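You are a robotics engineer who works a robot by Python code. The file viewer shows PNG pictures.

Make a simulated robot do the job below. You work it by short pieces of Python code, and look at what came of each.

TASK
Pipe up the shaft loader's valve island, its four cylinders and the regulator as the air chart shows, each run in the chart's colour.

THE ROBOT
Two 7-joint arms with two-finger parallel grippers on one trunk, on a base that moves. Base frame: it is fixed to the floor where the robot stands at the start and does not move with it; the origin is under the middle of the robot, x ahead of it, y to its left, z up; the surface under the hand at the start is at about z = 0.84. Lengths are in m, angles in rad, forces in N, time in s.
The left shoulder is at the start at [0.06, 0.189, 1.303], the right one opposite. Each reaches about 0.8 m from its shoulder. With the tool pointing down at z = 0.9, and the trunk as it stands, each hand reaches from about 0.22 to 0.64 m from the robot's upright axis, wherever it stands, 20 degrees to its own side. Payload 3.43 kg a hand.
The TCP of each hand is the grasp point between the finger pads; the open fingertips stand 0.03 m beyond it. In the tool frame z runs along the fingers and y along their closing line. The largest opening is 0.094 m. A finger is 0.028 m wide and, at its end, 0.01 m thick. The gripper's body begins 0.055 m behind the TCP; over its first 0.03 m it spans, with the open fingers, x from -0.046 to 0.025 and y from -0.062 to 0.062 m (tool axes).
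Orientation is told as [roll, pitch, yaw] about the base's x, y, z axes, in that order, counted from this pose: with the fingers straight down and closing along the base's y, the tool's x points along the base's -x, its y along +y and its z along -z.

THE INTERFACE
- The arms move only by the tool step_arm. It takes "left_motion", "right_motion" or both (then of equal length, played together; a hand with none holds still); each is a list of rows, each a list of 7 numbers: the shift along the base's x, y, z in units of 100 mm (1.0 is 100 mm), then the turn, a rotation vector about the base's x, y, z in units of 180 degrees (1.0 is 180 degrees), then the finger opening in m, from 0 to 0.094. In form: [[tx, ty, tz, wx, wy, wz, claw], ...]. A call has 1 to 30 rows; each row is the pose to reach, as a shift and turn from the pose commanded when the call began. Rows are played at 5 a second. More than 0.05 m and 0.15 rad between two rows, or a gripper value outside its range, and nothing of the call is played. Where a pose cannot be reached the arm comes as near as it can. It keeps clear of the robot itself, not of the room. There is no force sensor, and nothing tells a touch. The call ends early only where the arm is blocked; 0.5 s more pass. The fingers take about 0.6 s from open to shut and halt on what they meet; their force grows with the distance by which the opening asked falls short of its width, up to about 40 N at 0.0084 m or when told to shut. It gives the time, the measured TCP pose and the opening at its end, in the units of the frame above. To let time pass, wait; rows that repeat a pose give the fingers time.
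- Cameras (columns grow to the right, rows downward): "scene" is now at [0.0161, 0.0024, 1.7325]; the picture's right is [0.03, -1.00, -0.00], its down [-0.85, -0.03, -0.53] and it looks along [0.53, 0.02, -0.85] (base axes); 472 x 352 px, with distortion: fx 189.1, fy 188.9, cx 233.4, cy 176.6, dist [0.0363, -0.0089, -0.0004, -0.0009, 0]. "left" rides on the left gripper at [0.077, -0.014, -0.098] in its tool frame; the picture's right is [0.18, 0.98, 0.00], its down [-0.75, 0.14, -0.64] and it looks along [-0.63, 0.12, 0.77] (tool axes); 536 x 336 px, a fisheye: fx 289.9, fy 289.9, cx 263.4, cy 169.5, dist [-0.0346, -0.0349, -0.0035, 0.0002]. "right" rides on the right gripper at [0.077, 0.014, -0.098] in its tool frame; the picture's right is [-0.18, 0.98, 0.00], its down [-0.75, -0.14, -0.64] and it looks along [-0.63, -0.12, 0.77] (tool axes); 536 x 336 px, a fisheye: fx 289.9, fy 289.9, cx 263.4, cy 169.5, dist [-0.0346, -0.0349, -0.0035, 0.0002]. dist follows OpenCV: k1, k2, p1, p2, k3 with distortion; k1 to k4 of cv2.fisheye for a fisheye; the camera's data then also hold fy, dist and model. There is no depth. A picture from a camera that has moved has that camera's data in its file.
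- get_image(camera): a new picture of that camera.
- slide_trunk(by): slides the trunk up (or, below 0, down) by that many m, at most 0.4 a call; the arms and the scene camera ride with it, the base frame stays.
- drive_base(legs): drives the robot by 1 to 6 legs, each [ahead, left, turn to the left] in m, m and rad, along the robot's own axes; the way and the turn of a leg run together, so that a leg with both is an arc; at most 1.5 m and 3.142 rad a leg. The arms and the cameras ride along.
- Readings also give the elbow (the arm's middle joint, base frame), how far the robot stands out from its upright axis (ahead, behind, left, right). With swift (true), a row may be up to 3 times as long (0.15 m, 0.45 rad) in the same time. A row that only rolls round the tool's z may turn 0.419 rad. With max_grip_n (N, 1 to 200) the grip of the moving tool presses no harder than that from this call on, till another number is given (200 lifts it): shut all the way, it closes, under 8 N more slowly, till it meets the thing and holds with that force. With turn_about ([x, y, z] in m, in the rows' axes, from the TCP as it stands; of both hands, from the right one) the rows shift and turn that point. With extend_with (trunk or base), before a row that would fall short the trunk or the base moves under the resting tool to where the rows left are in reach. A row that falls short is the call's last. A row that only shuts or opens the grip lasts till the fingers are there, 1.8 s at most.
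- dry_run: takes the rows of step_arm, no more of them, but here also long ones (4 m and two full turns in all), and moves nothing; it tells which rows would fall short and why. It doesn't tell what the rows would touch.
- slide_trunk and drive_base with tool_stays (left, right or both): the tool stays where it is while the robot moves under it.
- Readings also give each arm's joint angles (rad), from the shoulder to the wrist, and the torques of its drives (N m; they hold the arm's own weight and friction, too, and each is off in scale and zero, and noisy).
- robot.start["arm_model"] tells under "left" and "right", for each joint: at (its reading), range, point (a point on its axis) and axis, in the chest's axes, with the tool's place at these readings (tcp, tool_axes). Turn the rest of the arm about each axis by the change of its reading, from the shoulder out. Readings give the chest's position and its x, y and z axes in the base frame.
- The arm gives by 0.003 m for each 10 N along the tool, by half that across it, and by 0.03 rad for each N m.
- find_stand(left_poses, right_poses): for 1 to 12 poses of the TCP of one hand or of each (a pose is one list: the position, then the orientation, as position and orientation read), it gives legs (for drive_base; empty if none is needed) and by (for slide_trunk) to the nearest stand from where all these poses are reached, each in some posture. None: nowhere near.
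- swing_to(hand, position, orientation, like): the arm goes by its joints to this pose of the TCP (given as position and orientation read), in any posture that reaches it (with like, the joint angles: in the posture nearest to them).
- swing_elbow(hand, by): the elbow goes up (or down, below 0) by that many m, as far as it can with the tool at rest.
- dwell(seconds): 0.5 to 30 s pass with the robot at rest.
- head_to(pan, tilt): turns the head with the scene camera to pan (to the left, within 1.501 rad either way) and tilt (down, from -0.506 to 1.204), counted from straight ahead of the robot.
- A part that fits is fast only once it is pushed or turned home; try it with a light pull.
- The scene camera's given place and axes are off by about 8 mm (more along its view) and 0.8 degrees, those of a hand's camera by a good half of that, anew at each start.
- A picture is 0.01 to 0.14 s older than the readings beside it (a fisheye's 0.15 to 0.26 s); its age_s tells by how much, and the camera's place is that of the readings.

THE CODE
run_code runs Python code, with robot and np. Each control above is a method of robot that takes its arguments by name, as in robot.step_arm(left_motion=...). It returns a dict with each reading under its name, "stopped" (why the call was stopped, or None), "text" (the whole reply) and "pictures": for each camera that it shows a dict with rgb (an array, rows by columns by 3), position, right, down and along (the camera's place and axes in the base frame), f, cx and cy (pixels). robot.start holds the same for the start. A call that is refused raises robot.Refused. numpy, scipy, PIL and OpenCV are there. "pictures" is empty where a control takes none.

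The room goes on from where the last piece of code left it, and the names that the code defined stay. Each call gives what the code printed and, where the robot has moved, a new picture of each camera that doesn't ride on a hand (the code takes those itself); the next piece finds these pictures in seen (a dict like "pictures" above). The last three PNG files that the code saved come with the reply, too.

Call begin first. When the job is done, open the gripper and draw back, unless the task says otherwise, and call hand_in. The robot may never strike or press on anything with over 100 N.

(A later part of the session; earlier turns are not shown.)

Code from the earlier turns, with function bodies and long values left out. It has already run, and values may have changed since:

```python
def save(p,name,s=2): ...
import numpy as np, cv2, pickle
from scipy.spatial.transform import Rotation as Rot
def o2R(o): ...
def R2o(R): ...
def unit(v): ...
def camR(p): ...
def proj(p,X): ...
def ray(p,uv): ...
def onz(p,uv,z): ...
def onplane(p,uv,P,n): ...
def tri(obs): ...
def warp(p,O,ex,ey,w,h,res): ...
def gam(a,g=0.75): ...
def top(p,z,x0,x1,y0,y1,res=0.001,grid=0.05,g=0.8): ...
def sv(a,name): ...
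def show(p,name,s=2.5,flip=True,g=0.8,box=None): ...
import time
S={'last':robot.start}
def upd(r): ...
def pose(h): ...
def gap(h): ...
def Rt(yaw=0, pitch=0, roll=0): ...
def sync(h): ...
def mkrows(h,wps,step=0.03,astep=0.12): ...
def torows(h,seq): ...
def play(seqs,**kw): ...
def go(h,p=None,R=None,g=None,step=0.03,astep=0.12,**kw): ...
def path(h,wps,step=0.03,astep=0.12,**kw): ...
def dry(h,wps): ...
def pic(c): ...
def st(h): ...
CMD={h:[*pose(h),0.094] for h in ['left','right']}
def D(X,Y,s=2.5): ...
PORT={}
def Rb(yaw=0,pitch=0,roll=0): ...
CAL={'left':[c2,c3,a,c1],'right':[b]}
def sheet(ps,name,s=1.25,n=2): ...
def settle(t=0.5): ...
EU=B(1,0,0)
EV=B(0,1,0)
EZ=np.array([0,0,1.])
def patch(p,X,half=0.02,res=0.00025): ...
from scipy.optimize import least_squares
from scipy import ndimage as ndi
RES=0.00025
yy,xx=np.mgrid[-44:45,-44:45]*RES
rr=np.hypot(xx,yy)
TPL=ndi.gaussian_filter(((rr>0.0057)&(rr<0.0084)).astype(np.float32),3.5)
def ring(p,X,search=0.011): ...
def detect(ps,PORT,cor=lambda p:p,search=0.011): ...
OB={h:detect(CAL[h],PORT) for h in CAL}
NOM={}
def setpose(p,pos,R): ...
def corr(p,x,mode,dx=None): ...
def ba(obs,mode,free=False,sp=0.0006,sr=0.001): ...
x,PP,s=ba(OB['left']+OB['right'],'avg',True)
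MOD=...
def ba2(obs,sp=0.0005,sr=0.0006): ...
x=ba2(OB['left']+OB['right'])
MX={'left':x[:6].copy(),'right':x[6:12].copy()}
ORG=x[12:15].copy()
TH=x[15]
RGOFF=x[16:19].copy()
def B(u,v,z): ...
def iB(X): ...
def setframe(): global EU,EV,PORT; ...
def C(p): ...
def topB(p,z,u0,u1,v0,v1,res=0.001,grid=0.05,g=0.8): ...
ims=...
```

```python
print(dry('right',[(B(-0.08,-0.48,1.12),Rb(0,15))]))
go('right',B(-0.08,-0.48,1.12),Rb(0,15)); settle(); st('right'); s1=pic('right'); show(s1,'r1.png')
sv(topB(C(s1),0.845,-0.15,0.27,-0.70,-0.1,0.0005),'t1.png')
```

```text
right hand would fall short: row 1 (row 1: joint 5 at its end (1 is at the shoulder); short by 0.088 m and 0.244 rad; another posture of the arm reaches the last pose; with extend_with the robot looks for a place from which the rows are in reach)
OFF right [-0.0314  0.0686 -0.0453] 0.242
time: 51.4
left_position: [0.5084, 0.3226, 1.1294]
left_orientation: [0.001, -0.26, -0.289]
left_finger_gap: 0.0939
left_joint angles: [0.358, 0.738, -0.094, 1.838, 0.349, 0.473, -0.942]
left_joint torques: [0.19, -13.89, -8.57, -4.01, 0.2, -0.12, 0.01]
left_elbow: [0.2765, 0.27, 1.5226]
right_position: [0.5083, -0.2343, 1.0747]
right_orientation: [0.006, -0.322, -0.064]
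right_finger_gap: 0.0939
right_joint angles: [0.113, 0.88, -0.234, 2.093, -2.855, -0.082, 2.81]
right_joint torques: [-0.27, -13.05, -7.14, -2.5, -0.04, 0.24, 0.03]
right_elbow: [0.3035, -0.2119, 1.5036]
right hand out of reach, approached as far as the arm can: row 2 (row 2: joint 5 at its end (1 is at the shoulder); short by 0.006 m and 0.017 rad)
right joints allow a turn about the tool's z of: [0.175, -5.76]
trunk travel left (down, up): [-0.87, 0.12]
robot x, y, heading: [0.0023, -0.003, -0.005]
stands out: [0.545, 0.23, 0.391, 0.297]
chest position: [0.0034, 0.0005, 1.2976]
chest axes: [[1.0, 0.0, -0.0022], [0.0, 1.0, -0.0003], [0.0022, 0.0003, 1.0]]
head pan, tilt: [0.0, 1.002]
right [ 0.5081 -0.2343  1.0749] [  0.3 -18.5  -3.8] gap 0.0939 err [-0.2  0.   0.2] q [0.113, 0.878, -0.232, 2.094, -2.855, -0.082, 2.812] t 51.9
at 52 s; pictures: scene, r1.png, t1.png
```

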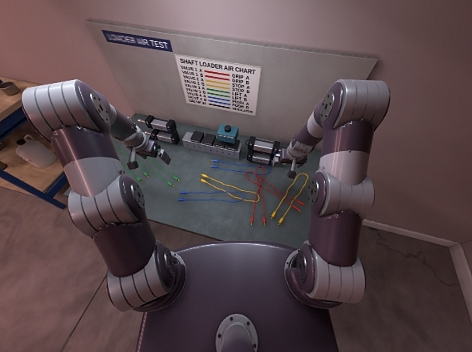

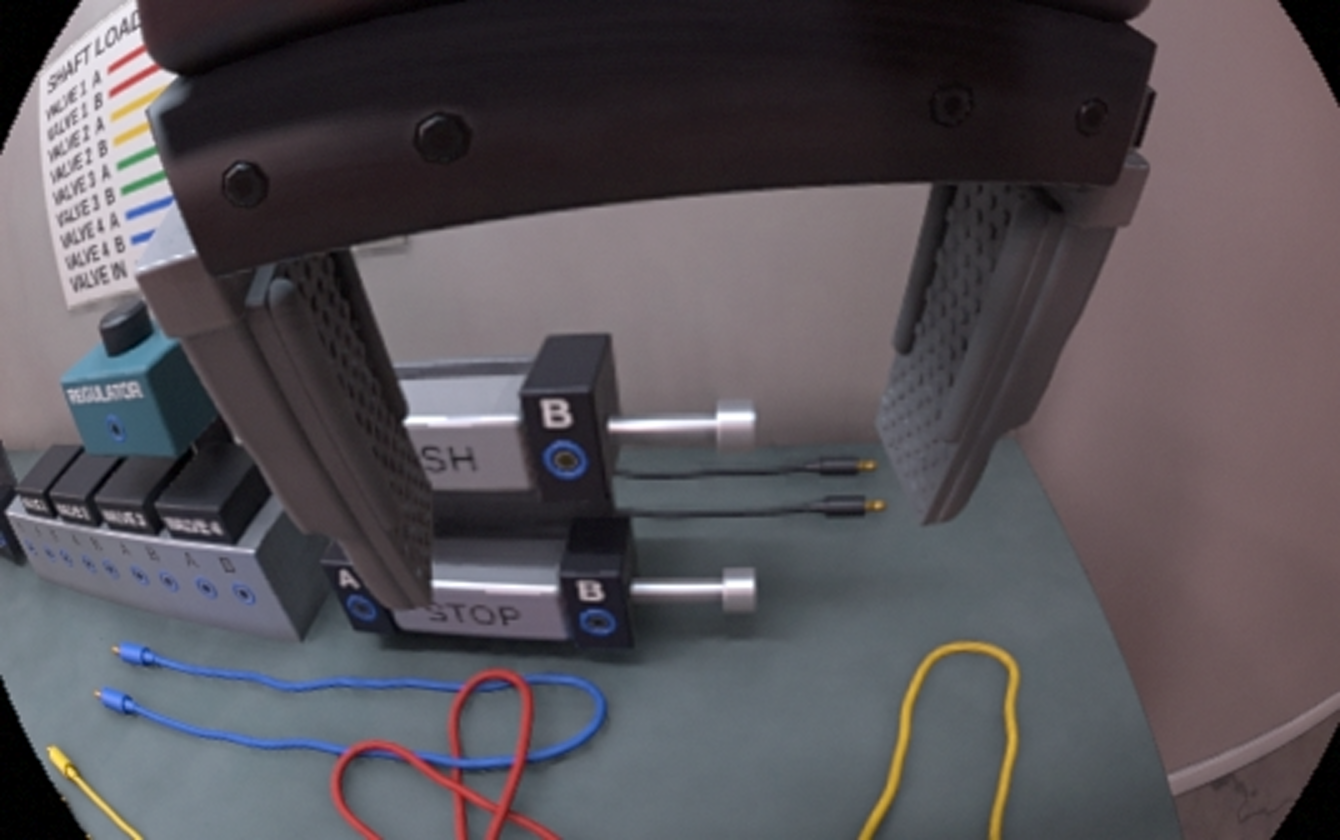

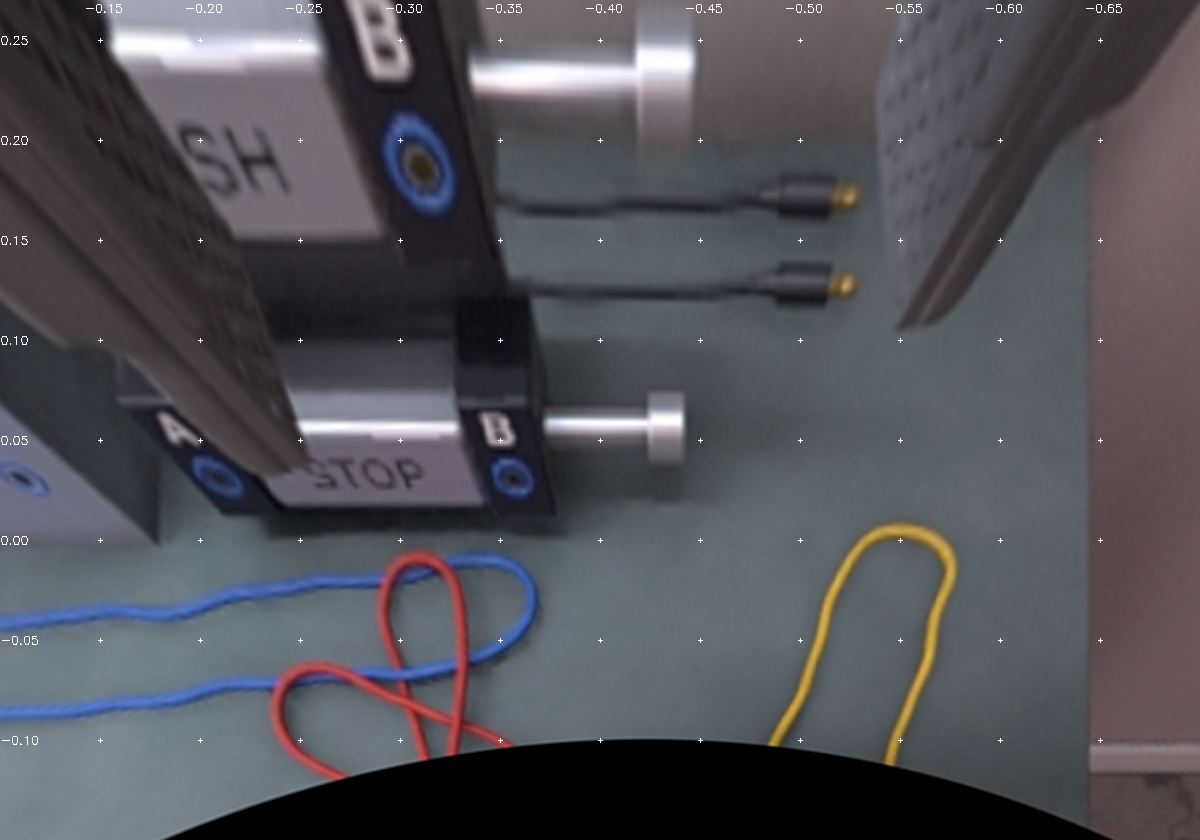

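```python
lib3=r'''
AM=robot.start['arm_model']
def _rot(ax,a):
    x,y,z=ax; K=np.array([[0,-z,y],[z,0,-x],[-y,x,0]]); return np.eye(3)+np.sin(a)*K+(1-np.cos(a))*K@K
_AM={h:dict(at=np.array(m['at']),pt=np.array(m['point']),ax=np.array([unit(a) for a in m['axis']]),tcp=np.array(m['tcp']),R=Rot.from_matrix(np.array(m['tool_axes']).T).as_matrix(),rg=np.array(m['range'])) for h,m in AM.items()}
def chest():
    r=S['last']; return np.array(r['chest position']),np.array(r['chest axes']).T
def fk(h,q,ch=None,jac=False):
    m=_AM[h]; cp,cR=ch or chest(); R=cR.copy(); t=cp.copy(); pts=[];axs=[]
    for i in range(7):
        pts.append(R@m['pt'][i]+t); axs.append(R@m['ax'][i])
        Q=_rot(m['ax'][i],q[i]-m['at'][i]); t=t+R@(m['pt'][i]-Q@m['pt'][i]); R=R@Q
    p=R@m['tcp']+t; Rr=R@m['R']
    if jac:
        J=np.array([np.r_[np.cross(a,p-x),a] for a,x in zip(axs,pts)]).T
        return p,Rr,J,np.array(pts)
    return p,Rr
def ik(h,p,R,q0,ch=None,it=60,mg=0.03,center=0.0):
    q=np.array(q0,float); rg=_AM[h]['rg']; W=np.array([1,1,1,.25,.25,.25])
    for i in range(it):
        a,Q,J,_=fk(h,q,ch,True)
        e=np.r_[p-a,Rot.from_matrix(R@Q.T).as_rotvec()]*W; J=J*W[:,None]
        if np.linalg.norm(e)<2e-4 and (center==0 or i>12): return q
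        act=np.ones(7)
        for k in range(3):
            Jk=J*act; Ji=Jk.T@np.linalg.inv(Jk@Jk.T+1e-5*np.eye(6)); dq=Ji@e
            if center:
                gr=1/(q-rg[:,0]+.05)**2-1/(rg[:,1]-q+.05)**2
                dq=dq+np.clip((np.eye(7)-Ji@Jk)@(gr*act)*center,-.05,.05)*(i<12)
            hit=((q<=rg[:,0]+mg+1e-9)&(dq<0))|((q>=rg[:,1]-mg-1e-9)&(dq>0))
            if not (hit&(act>0)).any(): break
            act[hit]=0
        m=np.abs(dq).max()
        if m>0.4: dq*=0.4/m
        q=np.clip(q+dq,rg[:,0]+mg,rg[:,1]-mg)
    return None
def margin(h,q):
    rg=_AM[h]['rg']; return float(np.minimum(q-rg[:,0],rg[:,1]-q).min())
def iks(h,p,R,ch=None):
    out=[]
    for j5 in (0,1.5,-1.5,2.6,-2.6):
        for j7 in (0,2,-2):
            for j6 in (0.5,-0.6):
                q=ik(h,p,R,[0,0.6,0.4,1.4,j5,j6,j7],ch,center=0.02,it=40)
                if q is not None and all(np.abs(q[4:]-o[4:]).max()>0.9 for o in out): out.append(q)
    return sorted(out,key=lambda q:-margin(h,q))
def Q(h): return np.array(S['last'][h+'_joint angles'])
def swing(h,p,R,like=None):
    kw={} if like is None else dict(like=[float(x) for x in like])
    r=upd(robot.swing_to(hand=h,position=[float(x) for x in p],orientation=[float(x) for x in R2o(R)],**kw))
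    CMD[h][0]=np.array(p,float); CMD[h][1]=R
    if r.get('stopped'): sync(h)
    return r
class Halt(Exception): pass
def dryseq(h,seq):
    if len(seq)>30: seq=[seq[i] for i in np.linspace(0,len(seq)-1,30).round().astype(int)]
    return robot.dry_run(**{h+'_motion':torows(h,seq)})['text']
def path(h,wps,step=0.03,astep=0.12,check=True,**kw):
    seq=mkrows(h,wps,step,astep)
    if check:
        t=dryseq(h,seq)
        if 'every row is in reach' not in t: raise Halt(t)
    r=play({h:seq},**kw)
    if not S['ok']: raise Halt('move fell short')
    return r
def go(h,p=None,R=None,g=None,step=0.03,astep=0.12,check=True,**kw):
    return path(h,[(p,R,g)],step,astep,check,**kw)
def st(h):
    p,R=pose(h); r=S['last']; o=np.degrees(R2o(R))
    print(h,'uvz',np.round(iB(p),4),'yaw %.1f pitch %.1f roll %.1f'%(o[2]-np.degrees(TH),-o[1],o[0]),'gap',gap(h),'err',np.round((p-CMD[h][0])*1000,1),'q',np.round(r[h+'_joint angles'],2).tolist(),'t',r['time'])
def stb():
    r=S['last']; b=r['robot x, y, heading']; print('base uv',np.round(iB([b[0],b[1],0])[:2],3),'heading %.1f'%np.degrees(b[2]-TH),'chest z',r['chest position'][2],'stands out',r['stands out'])
def chestB(u,v,hd,z): return B(u,v,z),Rot.from_euler('z',TH+np.radians(hd)).as_matrix()
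'''
open('lib3.py','w').write(lib3); exec(lib3)
for h in ['left','right']:
    p,R=fk(h,Q(h)); print(p-pose(h)[0],Rot.from_matrix(R@pose(h)[1].T).as_rotvec())
stb()
t0=time.time()
for q in iks('right',B(-0.15,-0.48,1.14),Rb(0,0)): print(np.round(q,2),margin('right',q))
print(time.time()-t0)
# postures at the ports for several stands
for cz in (1.30,1.2,1.1):
  for bu in (-0.68,-0.62):
    print('chest',cz,bu)
    for v,z in [(0.365,0.879),(0.148,0.879),(-0.075,0.879),(0.365,0.974)]:
        q=ik('left',B(-0.035,v,z+0.026),Rb(0,25),[0,0.8,0.4,1.2,0,0.5,0],chestB(bu,0.0,0,cz),center=0.02)
        print('  ',v,z,None if q is None else np.round(q,2))
```

```text
[ 3.93296901e-04 -7.50065882e-05  5.03646084e-04] [-0.00127398 -0.00061645  0.00200359]
[-6.19526821e-04  6.82913844e-05  1.59834141e-04] [1.93794240e-03 2.31110639e-04 2.68666438e-05]
base uv [-0.682 -0.35 ] heading 16.7 chest z 1.2976 stands out [0.545, 0.23, 0.391, 0.297]
[0.23 0.53 0.24 1.64 0.   0.73 0.07] 0.23418033023258
1.9467647075653076
chest 1.3 -0.68
   0.365 0.879 [ 0.34  1.53  0.15  0.67  0.36  0.4  -0.65]
   0.148 0.879 [-0.08  1.36  0.3   0.83 -0.16  0.22  0.23]
   -0.075 0.879 None
   0.365 0.974 [ 0.34  1.18  0.27  0.87  0.34  0.43 -0.63]
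chest 1.3 -0.62
   0.365 0.879 [ 0.38  1.17  0.61  0.78  0.72  0.24 -1.06]
   0.148 0.879 [-0.09  1.01  0.84  0.78 -0.44  0.09  0.52]
   -0.075 0.879 [-0.54  1.4   0.29  0.73 -0.6   0.4   1.06]
   0.365 0.974 [ 0.38  0.9   0.55  1.06  0.62  0.27 -0.95]
chest 1.2 -0.68
   0.365 0.879 [ 0.34  1.17  0.27  0.88  0.34  0.43 -0.62]
   0.148 0.879 [-0.08  1.04  0.37  1.02 -0.13  0.28  0.2 ]
   -0.075 0.879 [-0.49  1.41  0.07  0.66 -0.33  0.64  0.72]
   0.365 0.974 [ 0.34  0.95  0.26  0.99  0.27  0.55 -0.54]
chest 1.2 -0.62
   0.365 0.879 [ 0.38  0.89  0.54  1.07  0.62  0.28 -0.95]
   0.148 0.879 [-0.09  0.8   0.57  1.24 -0.42  0.1   0.5 ]
   -0.075 0.879 [-0.54  1.07  0.37  0.94 -0.54  0.44  1.  ]
   0.365 0.974 [ 0.38  0.71  0.42  1.25  0.43  0.39 -0.75]
chest 1.1 -0.68
   0.365 0.879 [ 0.34  0.95  0.25  0.99  0.27  0.56 -0.54]
   0.148 0.879 [-0.08  0.81  0.34  1.13 -0.08  0.42  0.15]
   -0.075 0.879 [-0.49  1.17  0.07  0.8  -0.3   0.74  0.67]
   0.365 0.974 [ 0.34  0.85  0.13  1.03  0.21  0.74 -0.47]
chest 1.1 -0.62
   0.365 0.879 [ 0.38  0.7   0.41  1.26  0.42  0.39 -0.74]
   0.148 0.879 [-0.09  0.6   0.46  1.4  -0.16  0.25  0.24]
   -0.075 0.879 [-0.54  0.86  0.31  1.08 -0.43  0.55  0.87]
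   0.365 0.974 [ 0.38  0.58  0.3   1.29  0.29  0.59 -0.59]
at 52 s; pictures: none, as the robot has not moved
```

```python
q=iks('right',B(-0.30,-0.45,1.15),Rb(0,0))[0]; print(q)
swing('right',B(-0.30,-0.45,1.15),Rb(0,0),q); settle(); st('right'); s2=pic('right')
go('left',B(-0.28,0.0,1.15),Rb(0,0)); settle(); st('left'); s3=pic('left')
sv(topB(C(s2),0.843,-0.5,0.25,-0.70,0.2,0.0007),'t1.png')
sv(topB(C(s3),0.843,-0.5,0.25,-0.35,0.65,0.0007),'t2.png')
```

```text
[7.84730203e-02 8.95113582e-02 4.09977414e-01 2.15985941e+00
 1.02430846e-03 4.81228907e-01 2.16981002e-01]
right uvz [-0.3008 -0.4503  1.1501] yaw 0.1 pitch -0.0 roll -0.1 gap 0.0939 err [-0.9  0.   0.1] q [0.08, 0.21, 0.2, 2.28, -0.0, 0.44, 0.22] t 55.9
left uvz [-2.8040e-01  7.0000e-04  1.1487e+00] yaw -0.2 pitch 0.0 roll 0.1 gap 0.0939 err [-0.1  0.8 -1.3] q [0.06, 0.75, -0.22, 1.87, -0.0, 0.74, -0.36] t 57.7
at 58 s; pictures: scene, t1.png, t2.png
```

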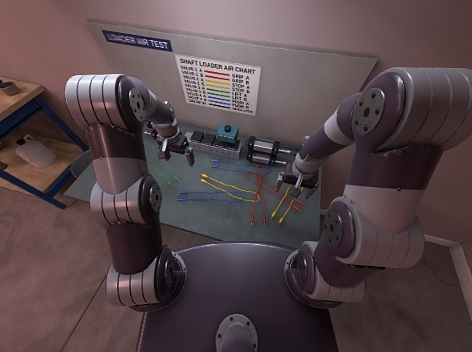

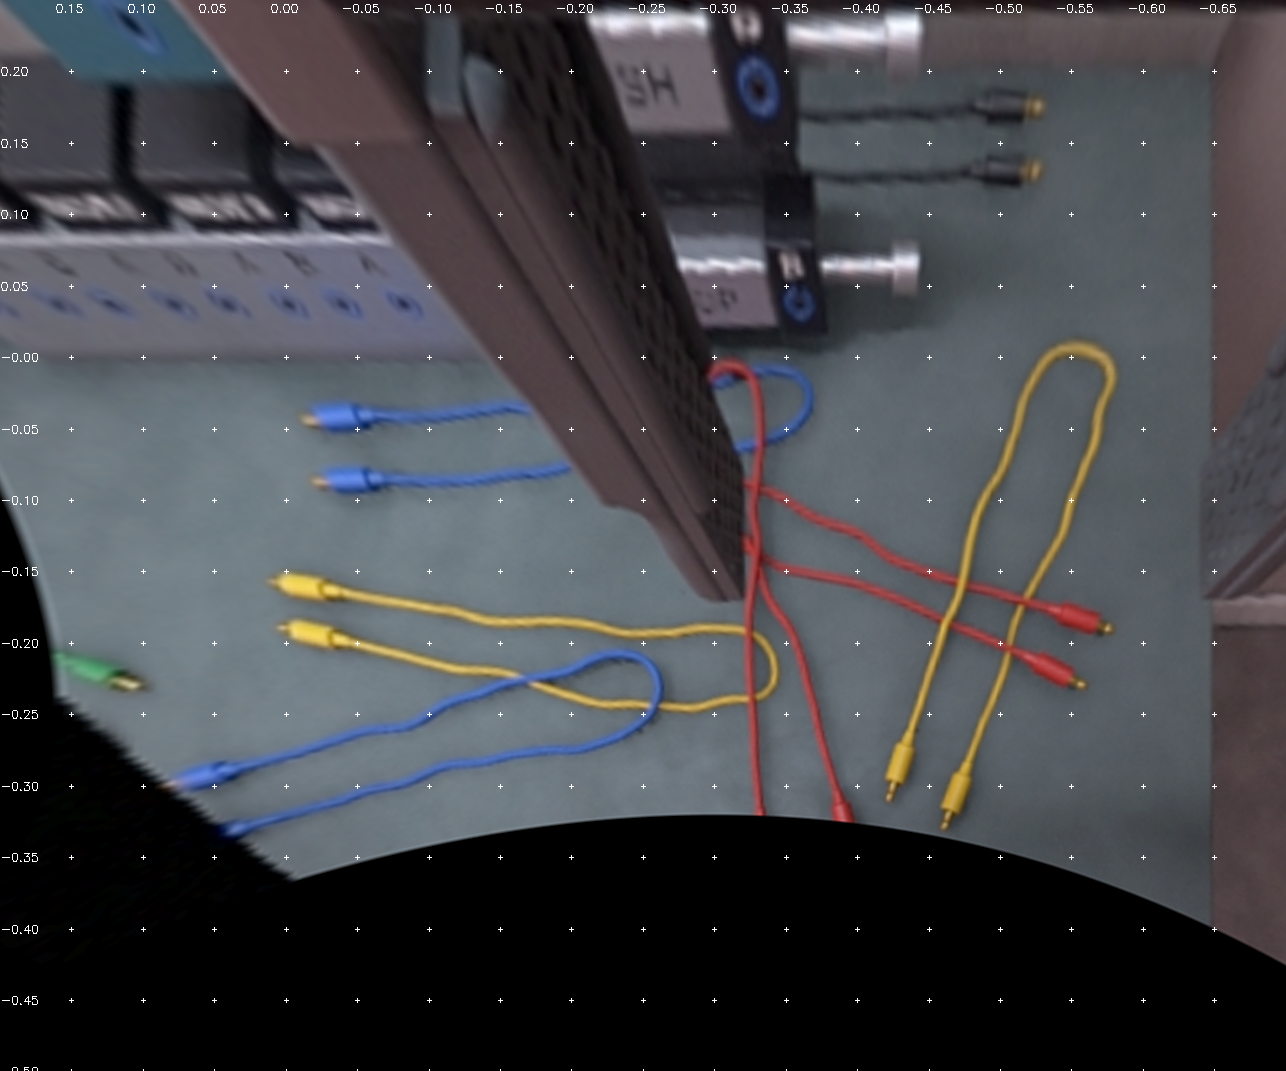

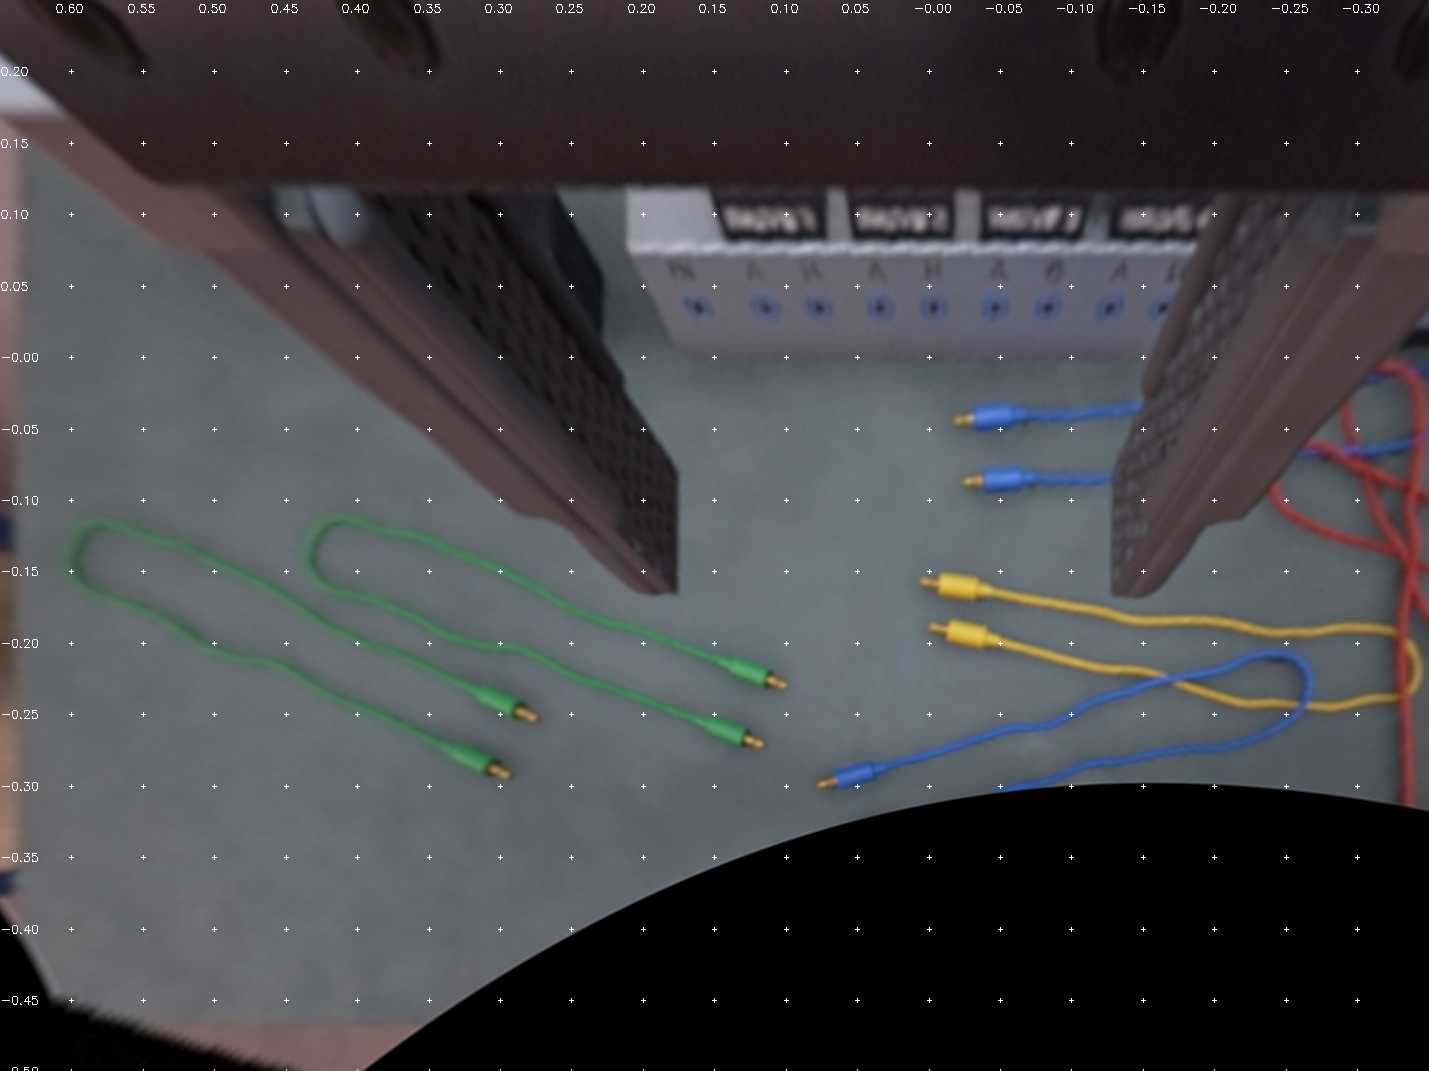

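```python
def base():
    b=S['last']['robot x, y, heading']; return np.array(b)
def drive_to(u,v,hd=0,**kw):
    b=base(); t=B(u,v,0); d=t[:2]-b[:2]; c,s=np.cos(b[2]),np.sin(b[2])
    dh=(TH+np.radians(hd)-b[2]+np.pi)%(2*np.pi)-np.pi
    a,l=c*d[0]+s*d[1],-s*d[0]+c*d[1]
    legs=[]
    if abs(dh)>0.03 and np.hypot(a,l)>0.01: legs=[[a,l,0.0],[0.0,0.0,dh]]
    else: legs=[[a,l,dh]]
    return drive(legs,**kw)
def drive(legs,**kw):
    r=upd(robot.drive_base(legs=[[float(x) for x in l] for l in legs],**kw))
    for h in ('left','right'): sync(h)
    stb(); return r
def trunk(by,**kw):
    r=upd(robot.slide_trunk(by=float(by),**kw))
    for h in ('left','right'): sync(h)
    return r
go('left',np.array([0.32,0.25,1.16]),Rt(0,0)); go('right',np.array([0.32,-0.25,1.16]),Rt(0,0))
drive([[-0.45,0,0]])
drive_to(-1.15,0.0,0)
upd(robot.head_to(pan=0,tilt=0.9)); p=pic('scene'); show(p,'s.png',3,False)
print(S['last']['text'])
```

```text
base uv [-1.131 -0.486] heading 17.2 chest z 1.2978 stands out [0.371, 0.237, 0.313, 0.312]
base uv [-1.151  0.004] heading 0.1 chest z 1.2976 stands out [0.369, 0.264, 0.314, 0.312]
time: 68.7
left_position: [0.035, 0.6157, 1.1615]
left_orientation: [-0.003, 0.0, -0.3]
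left_finger_gap: 0.0939
left_joint angles: [0.239, 0.307, -0.082, 2.47, 0.007, 0.447, -0.248]
left_joint torques: [0.22, -8.14, -5.63, -2.84, 0.11, 0.03, 0.02]
left_elbow: [-0.1138, 0.6273, 1.5962]
right_position: [-0.1097, 0.136, 1.1601]
right_orientation: [0.0, -0.002, -0.3]
right_finger_gap: 0.0939
right_joint angles: [0.234, 0.159, 0.201, 2.318, 0.003, 0.461, -0.236]
right_joint torques: [-0.13, -6.57, -5.98, -2.25, -0.01, -0.13, 0.01]
right_elbow: [-0.2408, 0.2125, 1.5922]
trunk travel left (down, up): [-0.87, 0.12]
robot x, y, heading: [-0.3431, 0.4725, -0.294]
stands out: [0.369, 0.264, 0.313, 0.312]
chest position: [-0.3417, 0.4689, 1.2974]
chest axes: [[0.9565, -0.2919, -0.001], [0.2919, 0.9565, 0.0], [0.0009, -0.0003, 1.0]]
head pan, tilt: [0.0, 0.901]
at 69 s; pictures: scene, s.png
```

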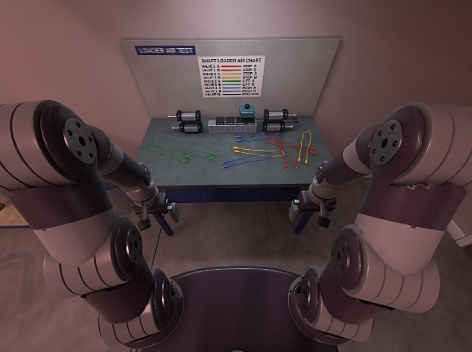

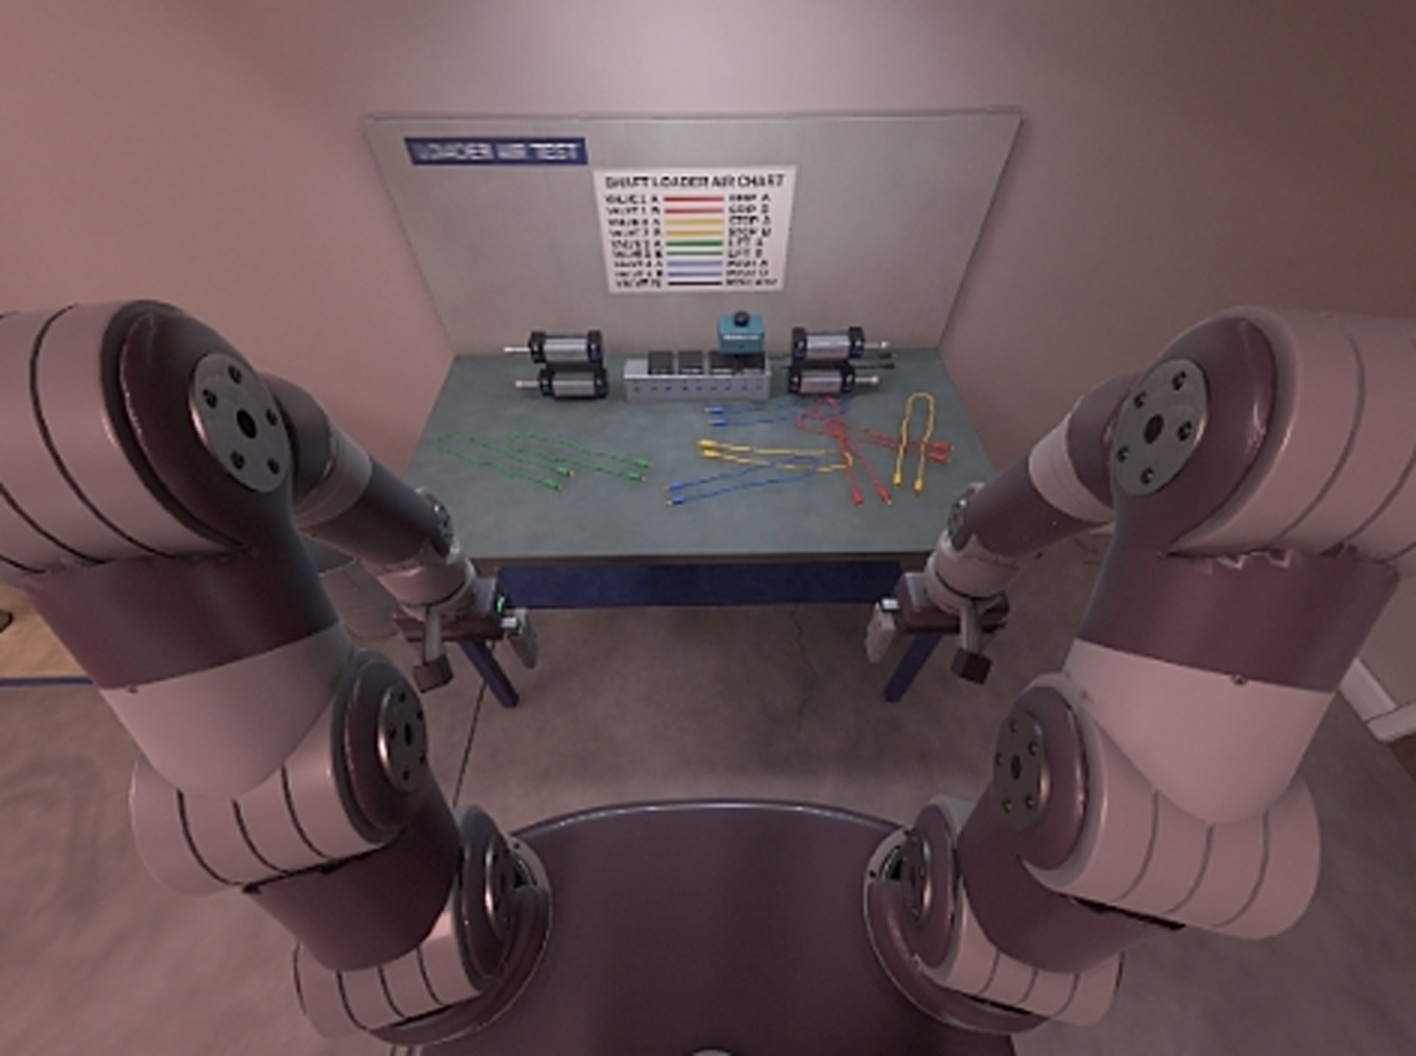

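```python
drive_to(-0.72,-0.05,0)
upd(robot.head_to(pan=0,tilt=1.05))
def pnp(p,search=0.011,verbose=True,skip=()):
    q=C(p); ob=[o for o in detect([p],{k:v for k,v in PORT.items() if k not in skip},C,search)]
    if len(ob)<1:
        if verbose: print('pnp: no rings')
        return q,None,[]
    for it in range(3):
        X=np.array([PORT[o[1]] for o in ob]); U=np.array([o[2] for o in ob])
        def mk(x): return setpose(q,q['position']+x[:3],Rot.from_rotvec(x[3:]).as_matrix()@camR(q))
        def f(x): return np.r_[(proj(mk(x),X)-U).ravel()/0.12,x[:3]/S.get('sp',0.001),x[3:]/S.get('sr',0.0012)]
        s=least_squares(f,np.zeros(6),x_scale=0.001,loss='soft_l1',f_scale=2)
        e=np.linalg.norm(proj(mk(s.x),X)-U,axis=1)
        if e.max()>0.5 and len(ob)>2: ob.pop(int(e.argmax()))
        else: break
    if verbose: print('pnp',[o[1] for o in ob],'res',np.round(e.max(),2),'d uvz mm',np.round(np.array([s.x[:3]@EU,s.x[:3]@EV,s.x[2]])*1000,1),'rot mrad',np.round(np.array([s.x[3:]@EU,s.x[3:]@EV,s.x[5]])*1000,1))
    return mk(s.x),s.x,ob
go('right',B(-0.16,-0.17,1.0),Rb(0,25)); settle(); st('right'); p=pic('right'); S['sp']=0.01;S['sr']=0.01; pnp(p)
go('left',B(-0.16,0.12,1.0),Rb(0,25)); settle(); st('left'); p2=pic('left'); pnp(p2); S['sp']=0.001;S['sr']=0.0012
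sheet([p,p2],'p.png')
```

```text
base uv [-0.718 -0.055] heading -0.2 chest z 1.2975 stands out [0.37, 0.256, 0.313, 0.313]
right uvz [-0.1625 -0.1686  1.0012] yaw 0.2 pitch 25.0 roll 0.2 gap 0.0939 err [-2.   2.   1.2] q [-0.19, 0.59, 0.93, 1.09, -0.66, 0.12, 0.82] t 76.2
pnp ['1A', '1B', '2A', '2B', '4A', '4B', 'SA', 'SB', 'PA', 'RG'] res 0.1 d uvz mm [ 0.2  0.4 -0.1] rot mrad [-0.7  0.6 -2.3]
left uvz [-0.1617  0.1215  1.0009] yaw -0.2 pitch 25.0 roll 0.0 gap 0.0939 err [-1.2  2.   0.9] q [-0.02, 0.83, 0.28, 1.65, 0.19, -0.06, -0.17] t 79.4
pnp ['IN', '1A', '1B', '3B', '4A', '4B', 'LB', 'GA', 'RG'] res 0.12 d uvz mm [-0.1 -0.7 -0. ] rot mrad [ 0.6 -1.4  1.6]
at 79 s; pictures: scene, p.png
```

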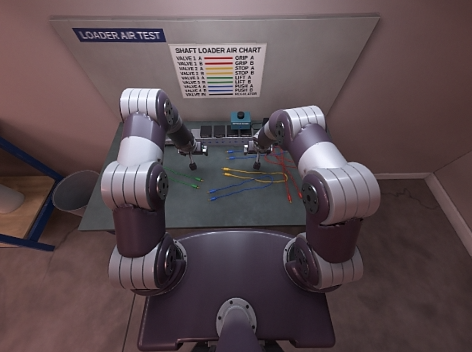

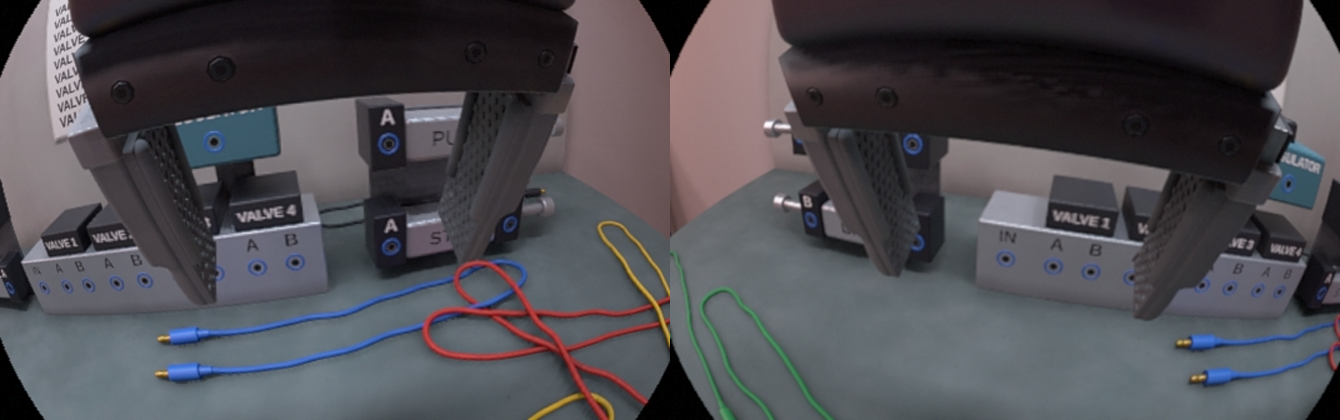

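```python
go('left',B(-0.25,0.16,1.08),Rb(0,0)); go('right',B(-0.22,-0.2,1.08),Rb(0,0))
trunk(-0.12,tool_stays='both'); st('left'); st('right'); stb()
go('right',B(-0.22,-0.10,1.0),Rb(0,0),0.013)
go('left',B(-0.22,0.03,1.05),Rb(-90,45)); settle(); st('left'); st('right')
pl=pic('left'); pr=pic('right')
def toolwarp(q,tcp,R,y,x0=-0.06,x1=0.11,z0=-0.13,z1=0.05,res=0.0002):
    a=gam(warp(q,tcp+R@np.array([x0,y,z0]),R[:,0],R[:,2],int((x1-x0)/res),int((z1-z0)/res),res),.6).copy()
    for x in np.arange(np.ceil(x0*100)/100,x1,.01):
        for z in np.arange(np.ceil(z0*100)/100,z1,.01):
            cv2.drawMarker(a,(int(round((x-x0)/res)),int(round((z-z0)/res))),(255,0,0) if abs(x)<1e-6 or abs(z)<1e-6 else (255,255,0),cv2.MARKER_CROSS,5,1)
    return a
sv(toolwarp(C(pl),*pose('right'),0.0165),'p.png')
def overlay(p,q,pts,name,s=4,box=None,g=0.6):
    a=cv2.resize(gam(p['rgb'],g),None,fx=s,fy=s,interpolation=cv2.INTER_CUBIC)
    for X in pts:
        uv=(proj(q,X)+.5)*s-.5
        cv2.drawMarker(a,tuple(int(round(t)) for t in uv),(255,0,0),cv2.MARKER_CROSS,7,1)
    if box: a=a[box[1]*s:box[3]*s,box[0]*s:box[2]*s]
    a=np.ascontiguousarray(a[::-1,::-1])
    if name: sv(a,name)
    return a
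def tp(p,x,y,z): return p['tcp']+p['R']@np.array([x,y,z])
overlay(pr,C(pr),[tp(pr,x,y,z) for x in(-.014,.014) for y in(-.0065,.0065) for z in(0.03,0.0,-0.03)],'r.png',4,(140,60,400,260))
show(pl,'l.png')
```

```text
left uvz [-0.252   0.1611  1.0787] yaw -0.2 pitch 0.1 roll -0.2 gap 0.0939 err [0. 0. 0.] q [0.08, 0.5, -0.04, 1.82, 0.0, 0.86, -0.08] t 84.8
right uvz [-0.222  -0.2013  1.0826] yaw -0.0 pitch 0.1 roll 0.2 gap 0.0939 err [0. 0. 0.] q [-0.1, 0.46, 0.2, 1.51, 0.0, 0.96, 0.1] t 84.8
base uv [-0.718 -0.055] heading -0.2 chest z 1.1685 stands out [0.544, 0.256, 0.281, 0.261]
Traceback (most recent call last):
  File "code19", line 5, in <module>
    go('left',B(-0.22,0.03,1.05),Rb(-90,45)); settle(); st('left'); st('right')
    ~~^^^^^^^^^^^^^^^^^^^^^^^^^^^^^^^^^^^^^^
Halt: left hand would fall short: row 14, 15 (row 14: joint 6 at its end (1 is at the shoulder); short by 0.004 m and 0.052 rad; another posture of the arm reaches the last pose; with extend_with the robot looks for a place from which the rows are in reach)
at 86 s; pictures: scene
```

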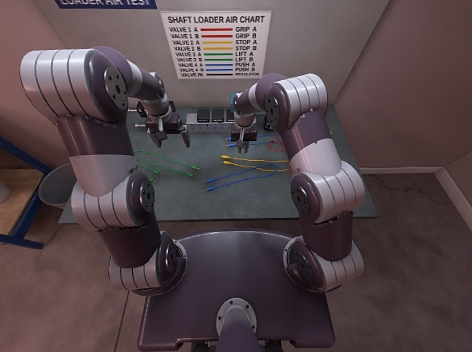

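```python
go('left',B(-0.26,0.03,1.03),Rb(-70,40)); settle(); st('left'); st('right')
pl=pic('left'); pr=pic('right')
def toolwarp(q,tcp,R,y,x0=-0.06,x1=0.11,z0=-0.13,z1=0.05,res=0.0002):
    a=gam(warp(q,tcp+R@np.array([x0,y,z0]),R[:,0],R[:,2],int((x1-x0)/res),int((z1-z0)/res),res),.6).copy()
    for x in np.arange(np.ceil(x0*100)/100,x1,.01):
        for z in np.arange(np.ceil(z0*100)/100,z1,.01):
            cv2.drawMarker(a,(int(round((x-x0)/res)),int(round((z-z0)/res))),(255,0,0) if abs(x)<1e-6 or abs(z)<1e-6 else (255,255,0),cv2.MARKER_CROSS,5,1)
    return a
sv(toolwarp(C(pl),*pose('right'),0.0115),'p.png')
def overlay(p,q,pts,name,s=4,box=None,g=0.6):
    a=cv2.resize(gam(p['rgb'],g),None,fx=s,fy=s,interpolation=cv2.INTER_CUBIC)
    for X in pts:
        uv=(proj(q,X)+.5)*s-.5
        cv2.drawMarker(a,tuple(int(round(t)) for t in uv),(255,0,0),cv2.MARKER_CROSS,7,1)
    if box: a=a[box[1]*s:box[3]*s,box[0]*s:box[2]*s]
    a=np.ascontiguousarray(a[::-1,::-1])
    if name: sv(a,name)
    return a
def tp(p,x,y,z): return p['tcp']+p['R']@np.array([x,y,z])
overlay(pr,C(pr),[tp(pr,x,y,z) for x in(-.014,.014) for y in(-.0065,.0065) for z in(0.03,0.0,-0.03)],'r.png',4,(140,60,400,260))
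show(pl,'l.png')
```

```text
left uvz [-0.2586  0.0294  1.0295] yaw -69.9 pitch 40.2 roll 0.3 gap 0.0939 err [ 1.2 -1.  -0.5] q [0.06, 0.37, 0.38, 1.88, 1.25, 0.7, -2.36] t 89.7
right uvz [-0.2209 -0.0974  0.9991] yaw -0.0 pitch -0.2 roll -0.1 gap 0.0132 err [-0.1  2.7 -0.9] q [-0.33, 0.65, 0.26, 1.42, -0.0, 0.81, 0.33] t 89.7
at 90 s; pictures: scene, p.png, r.png, l.png
```

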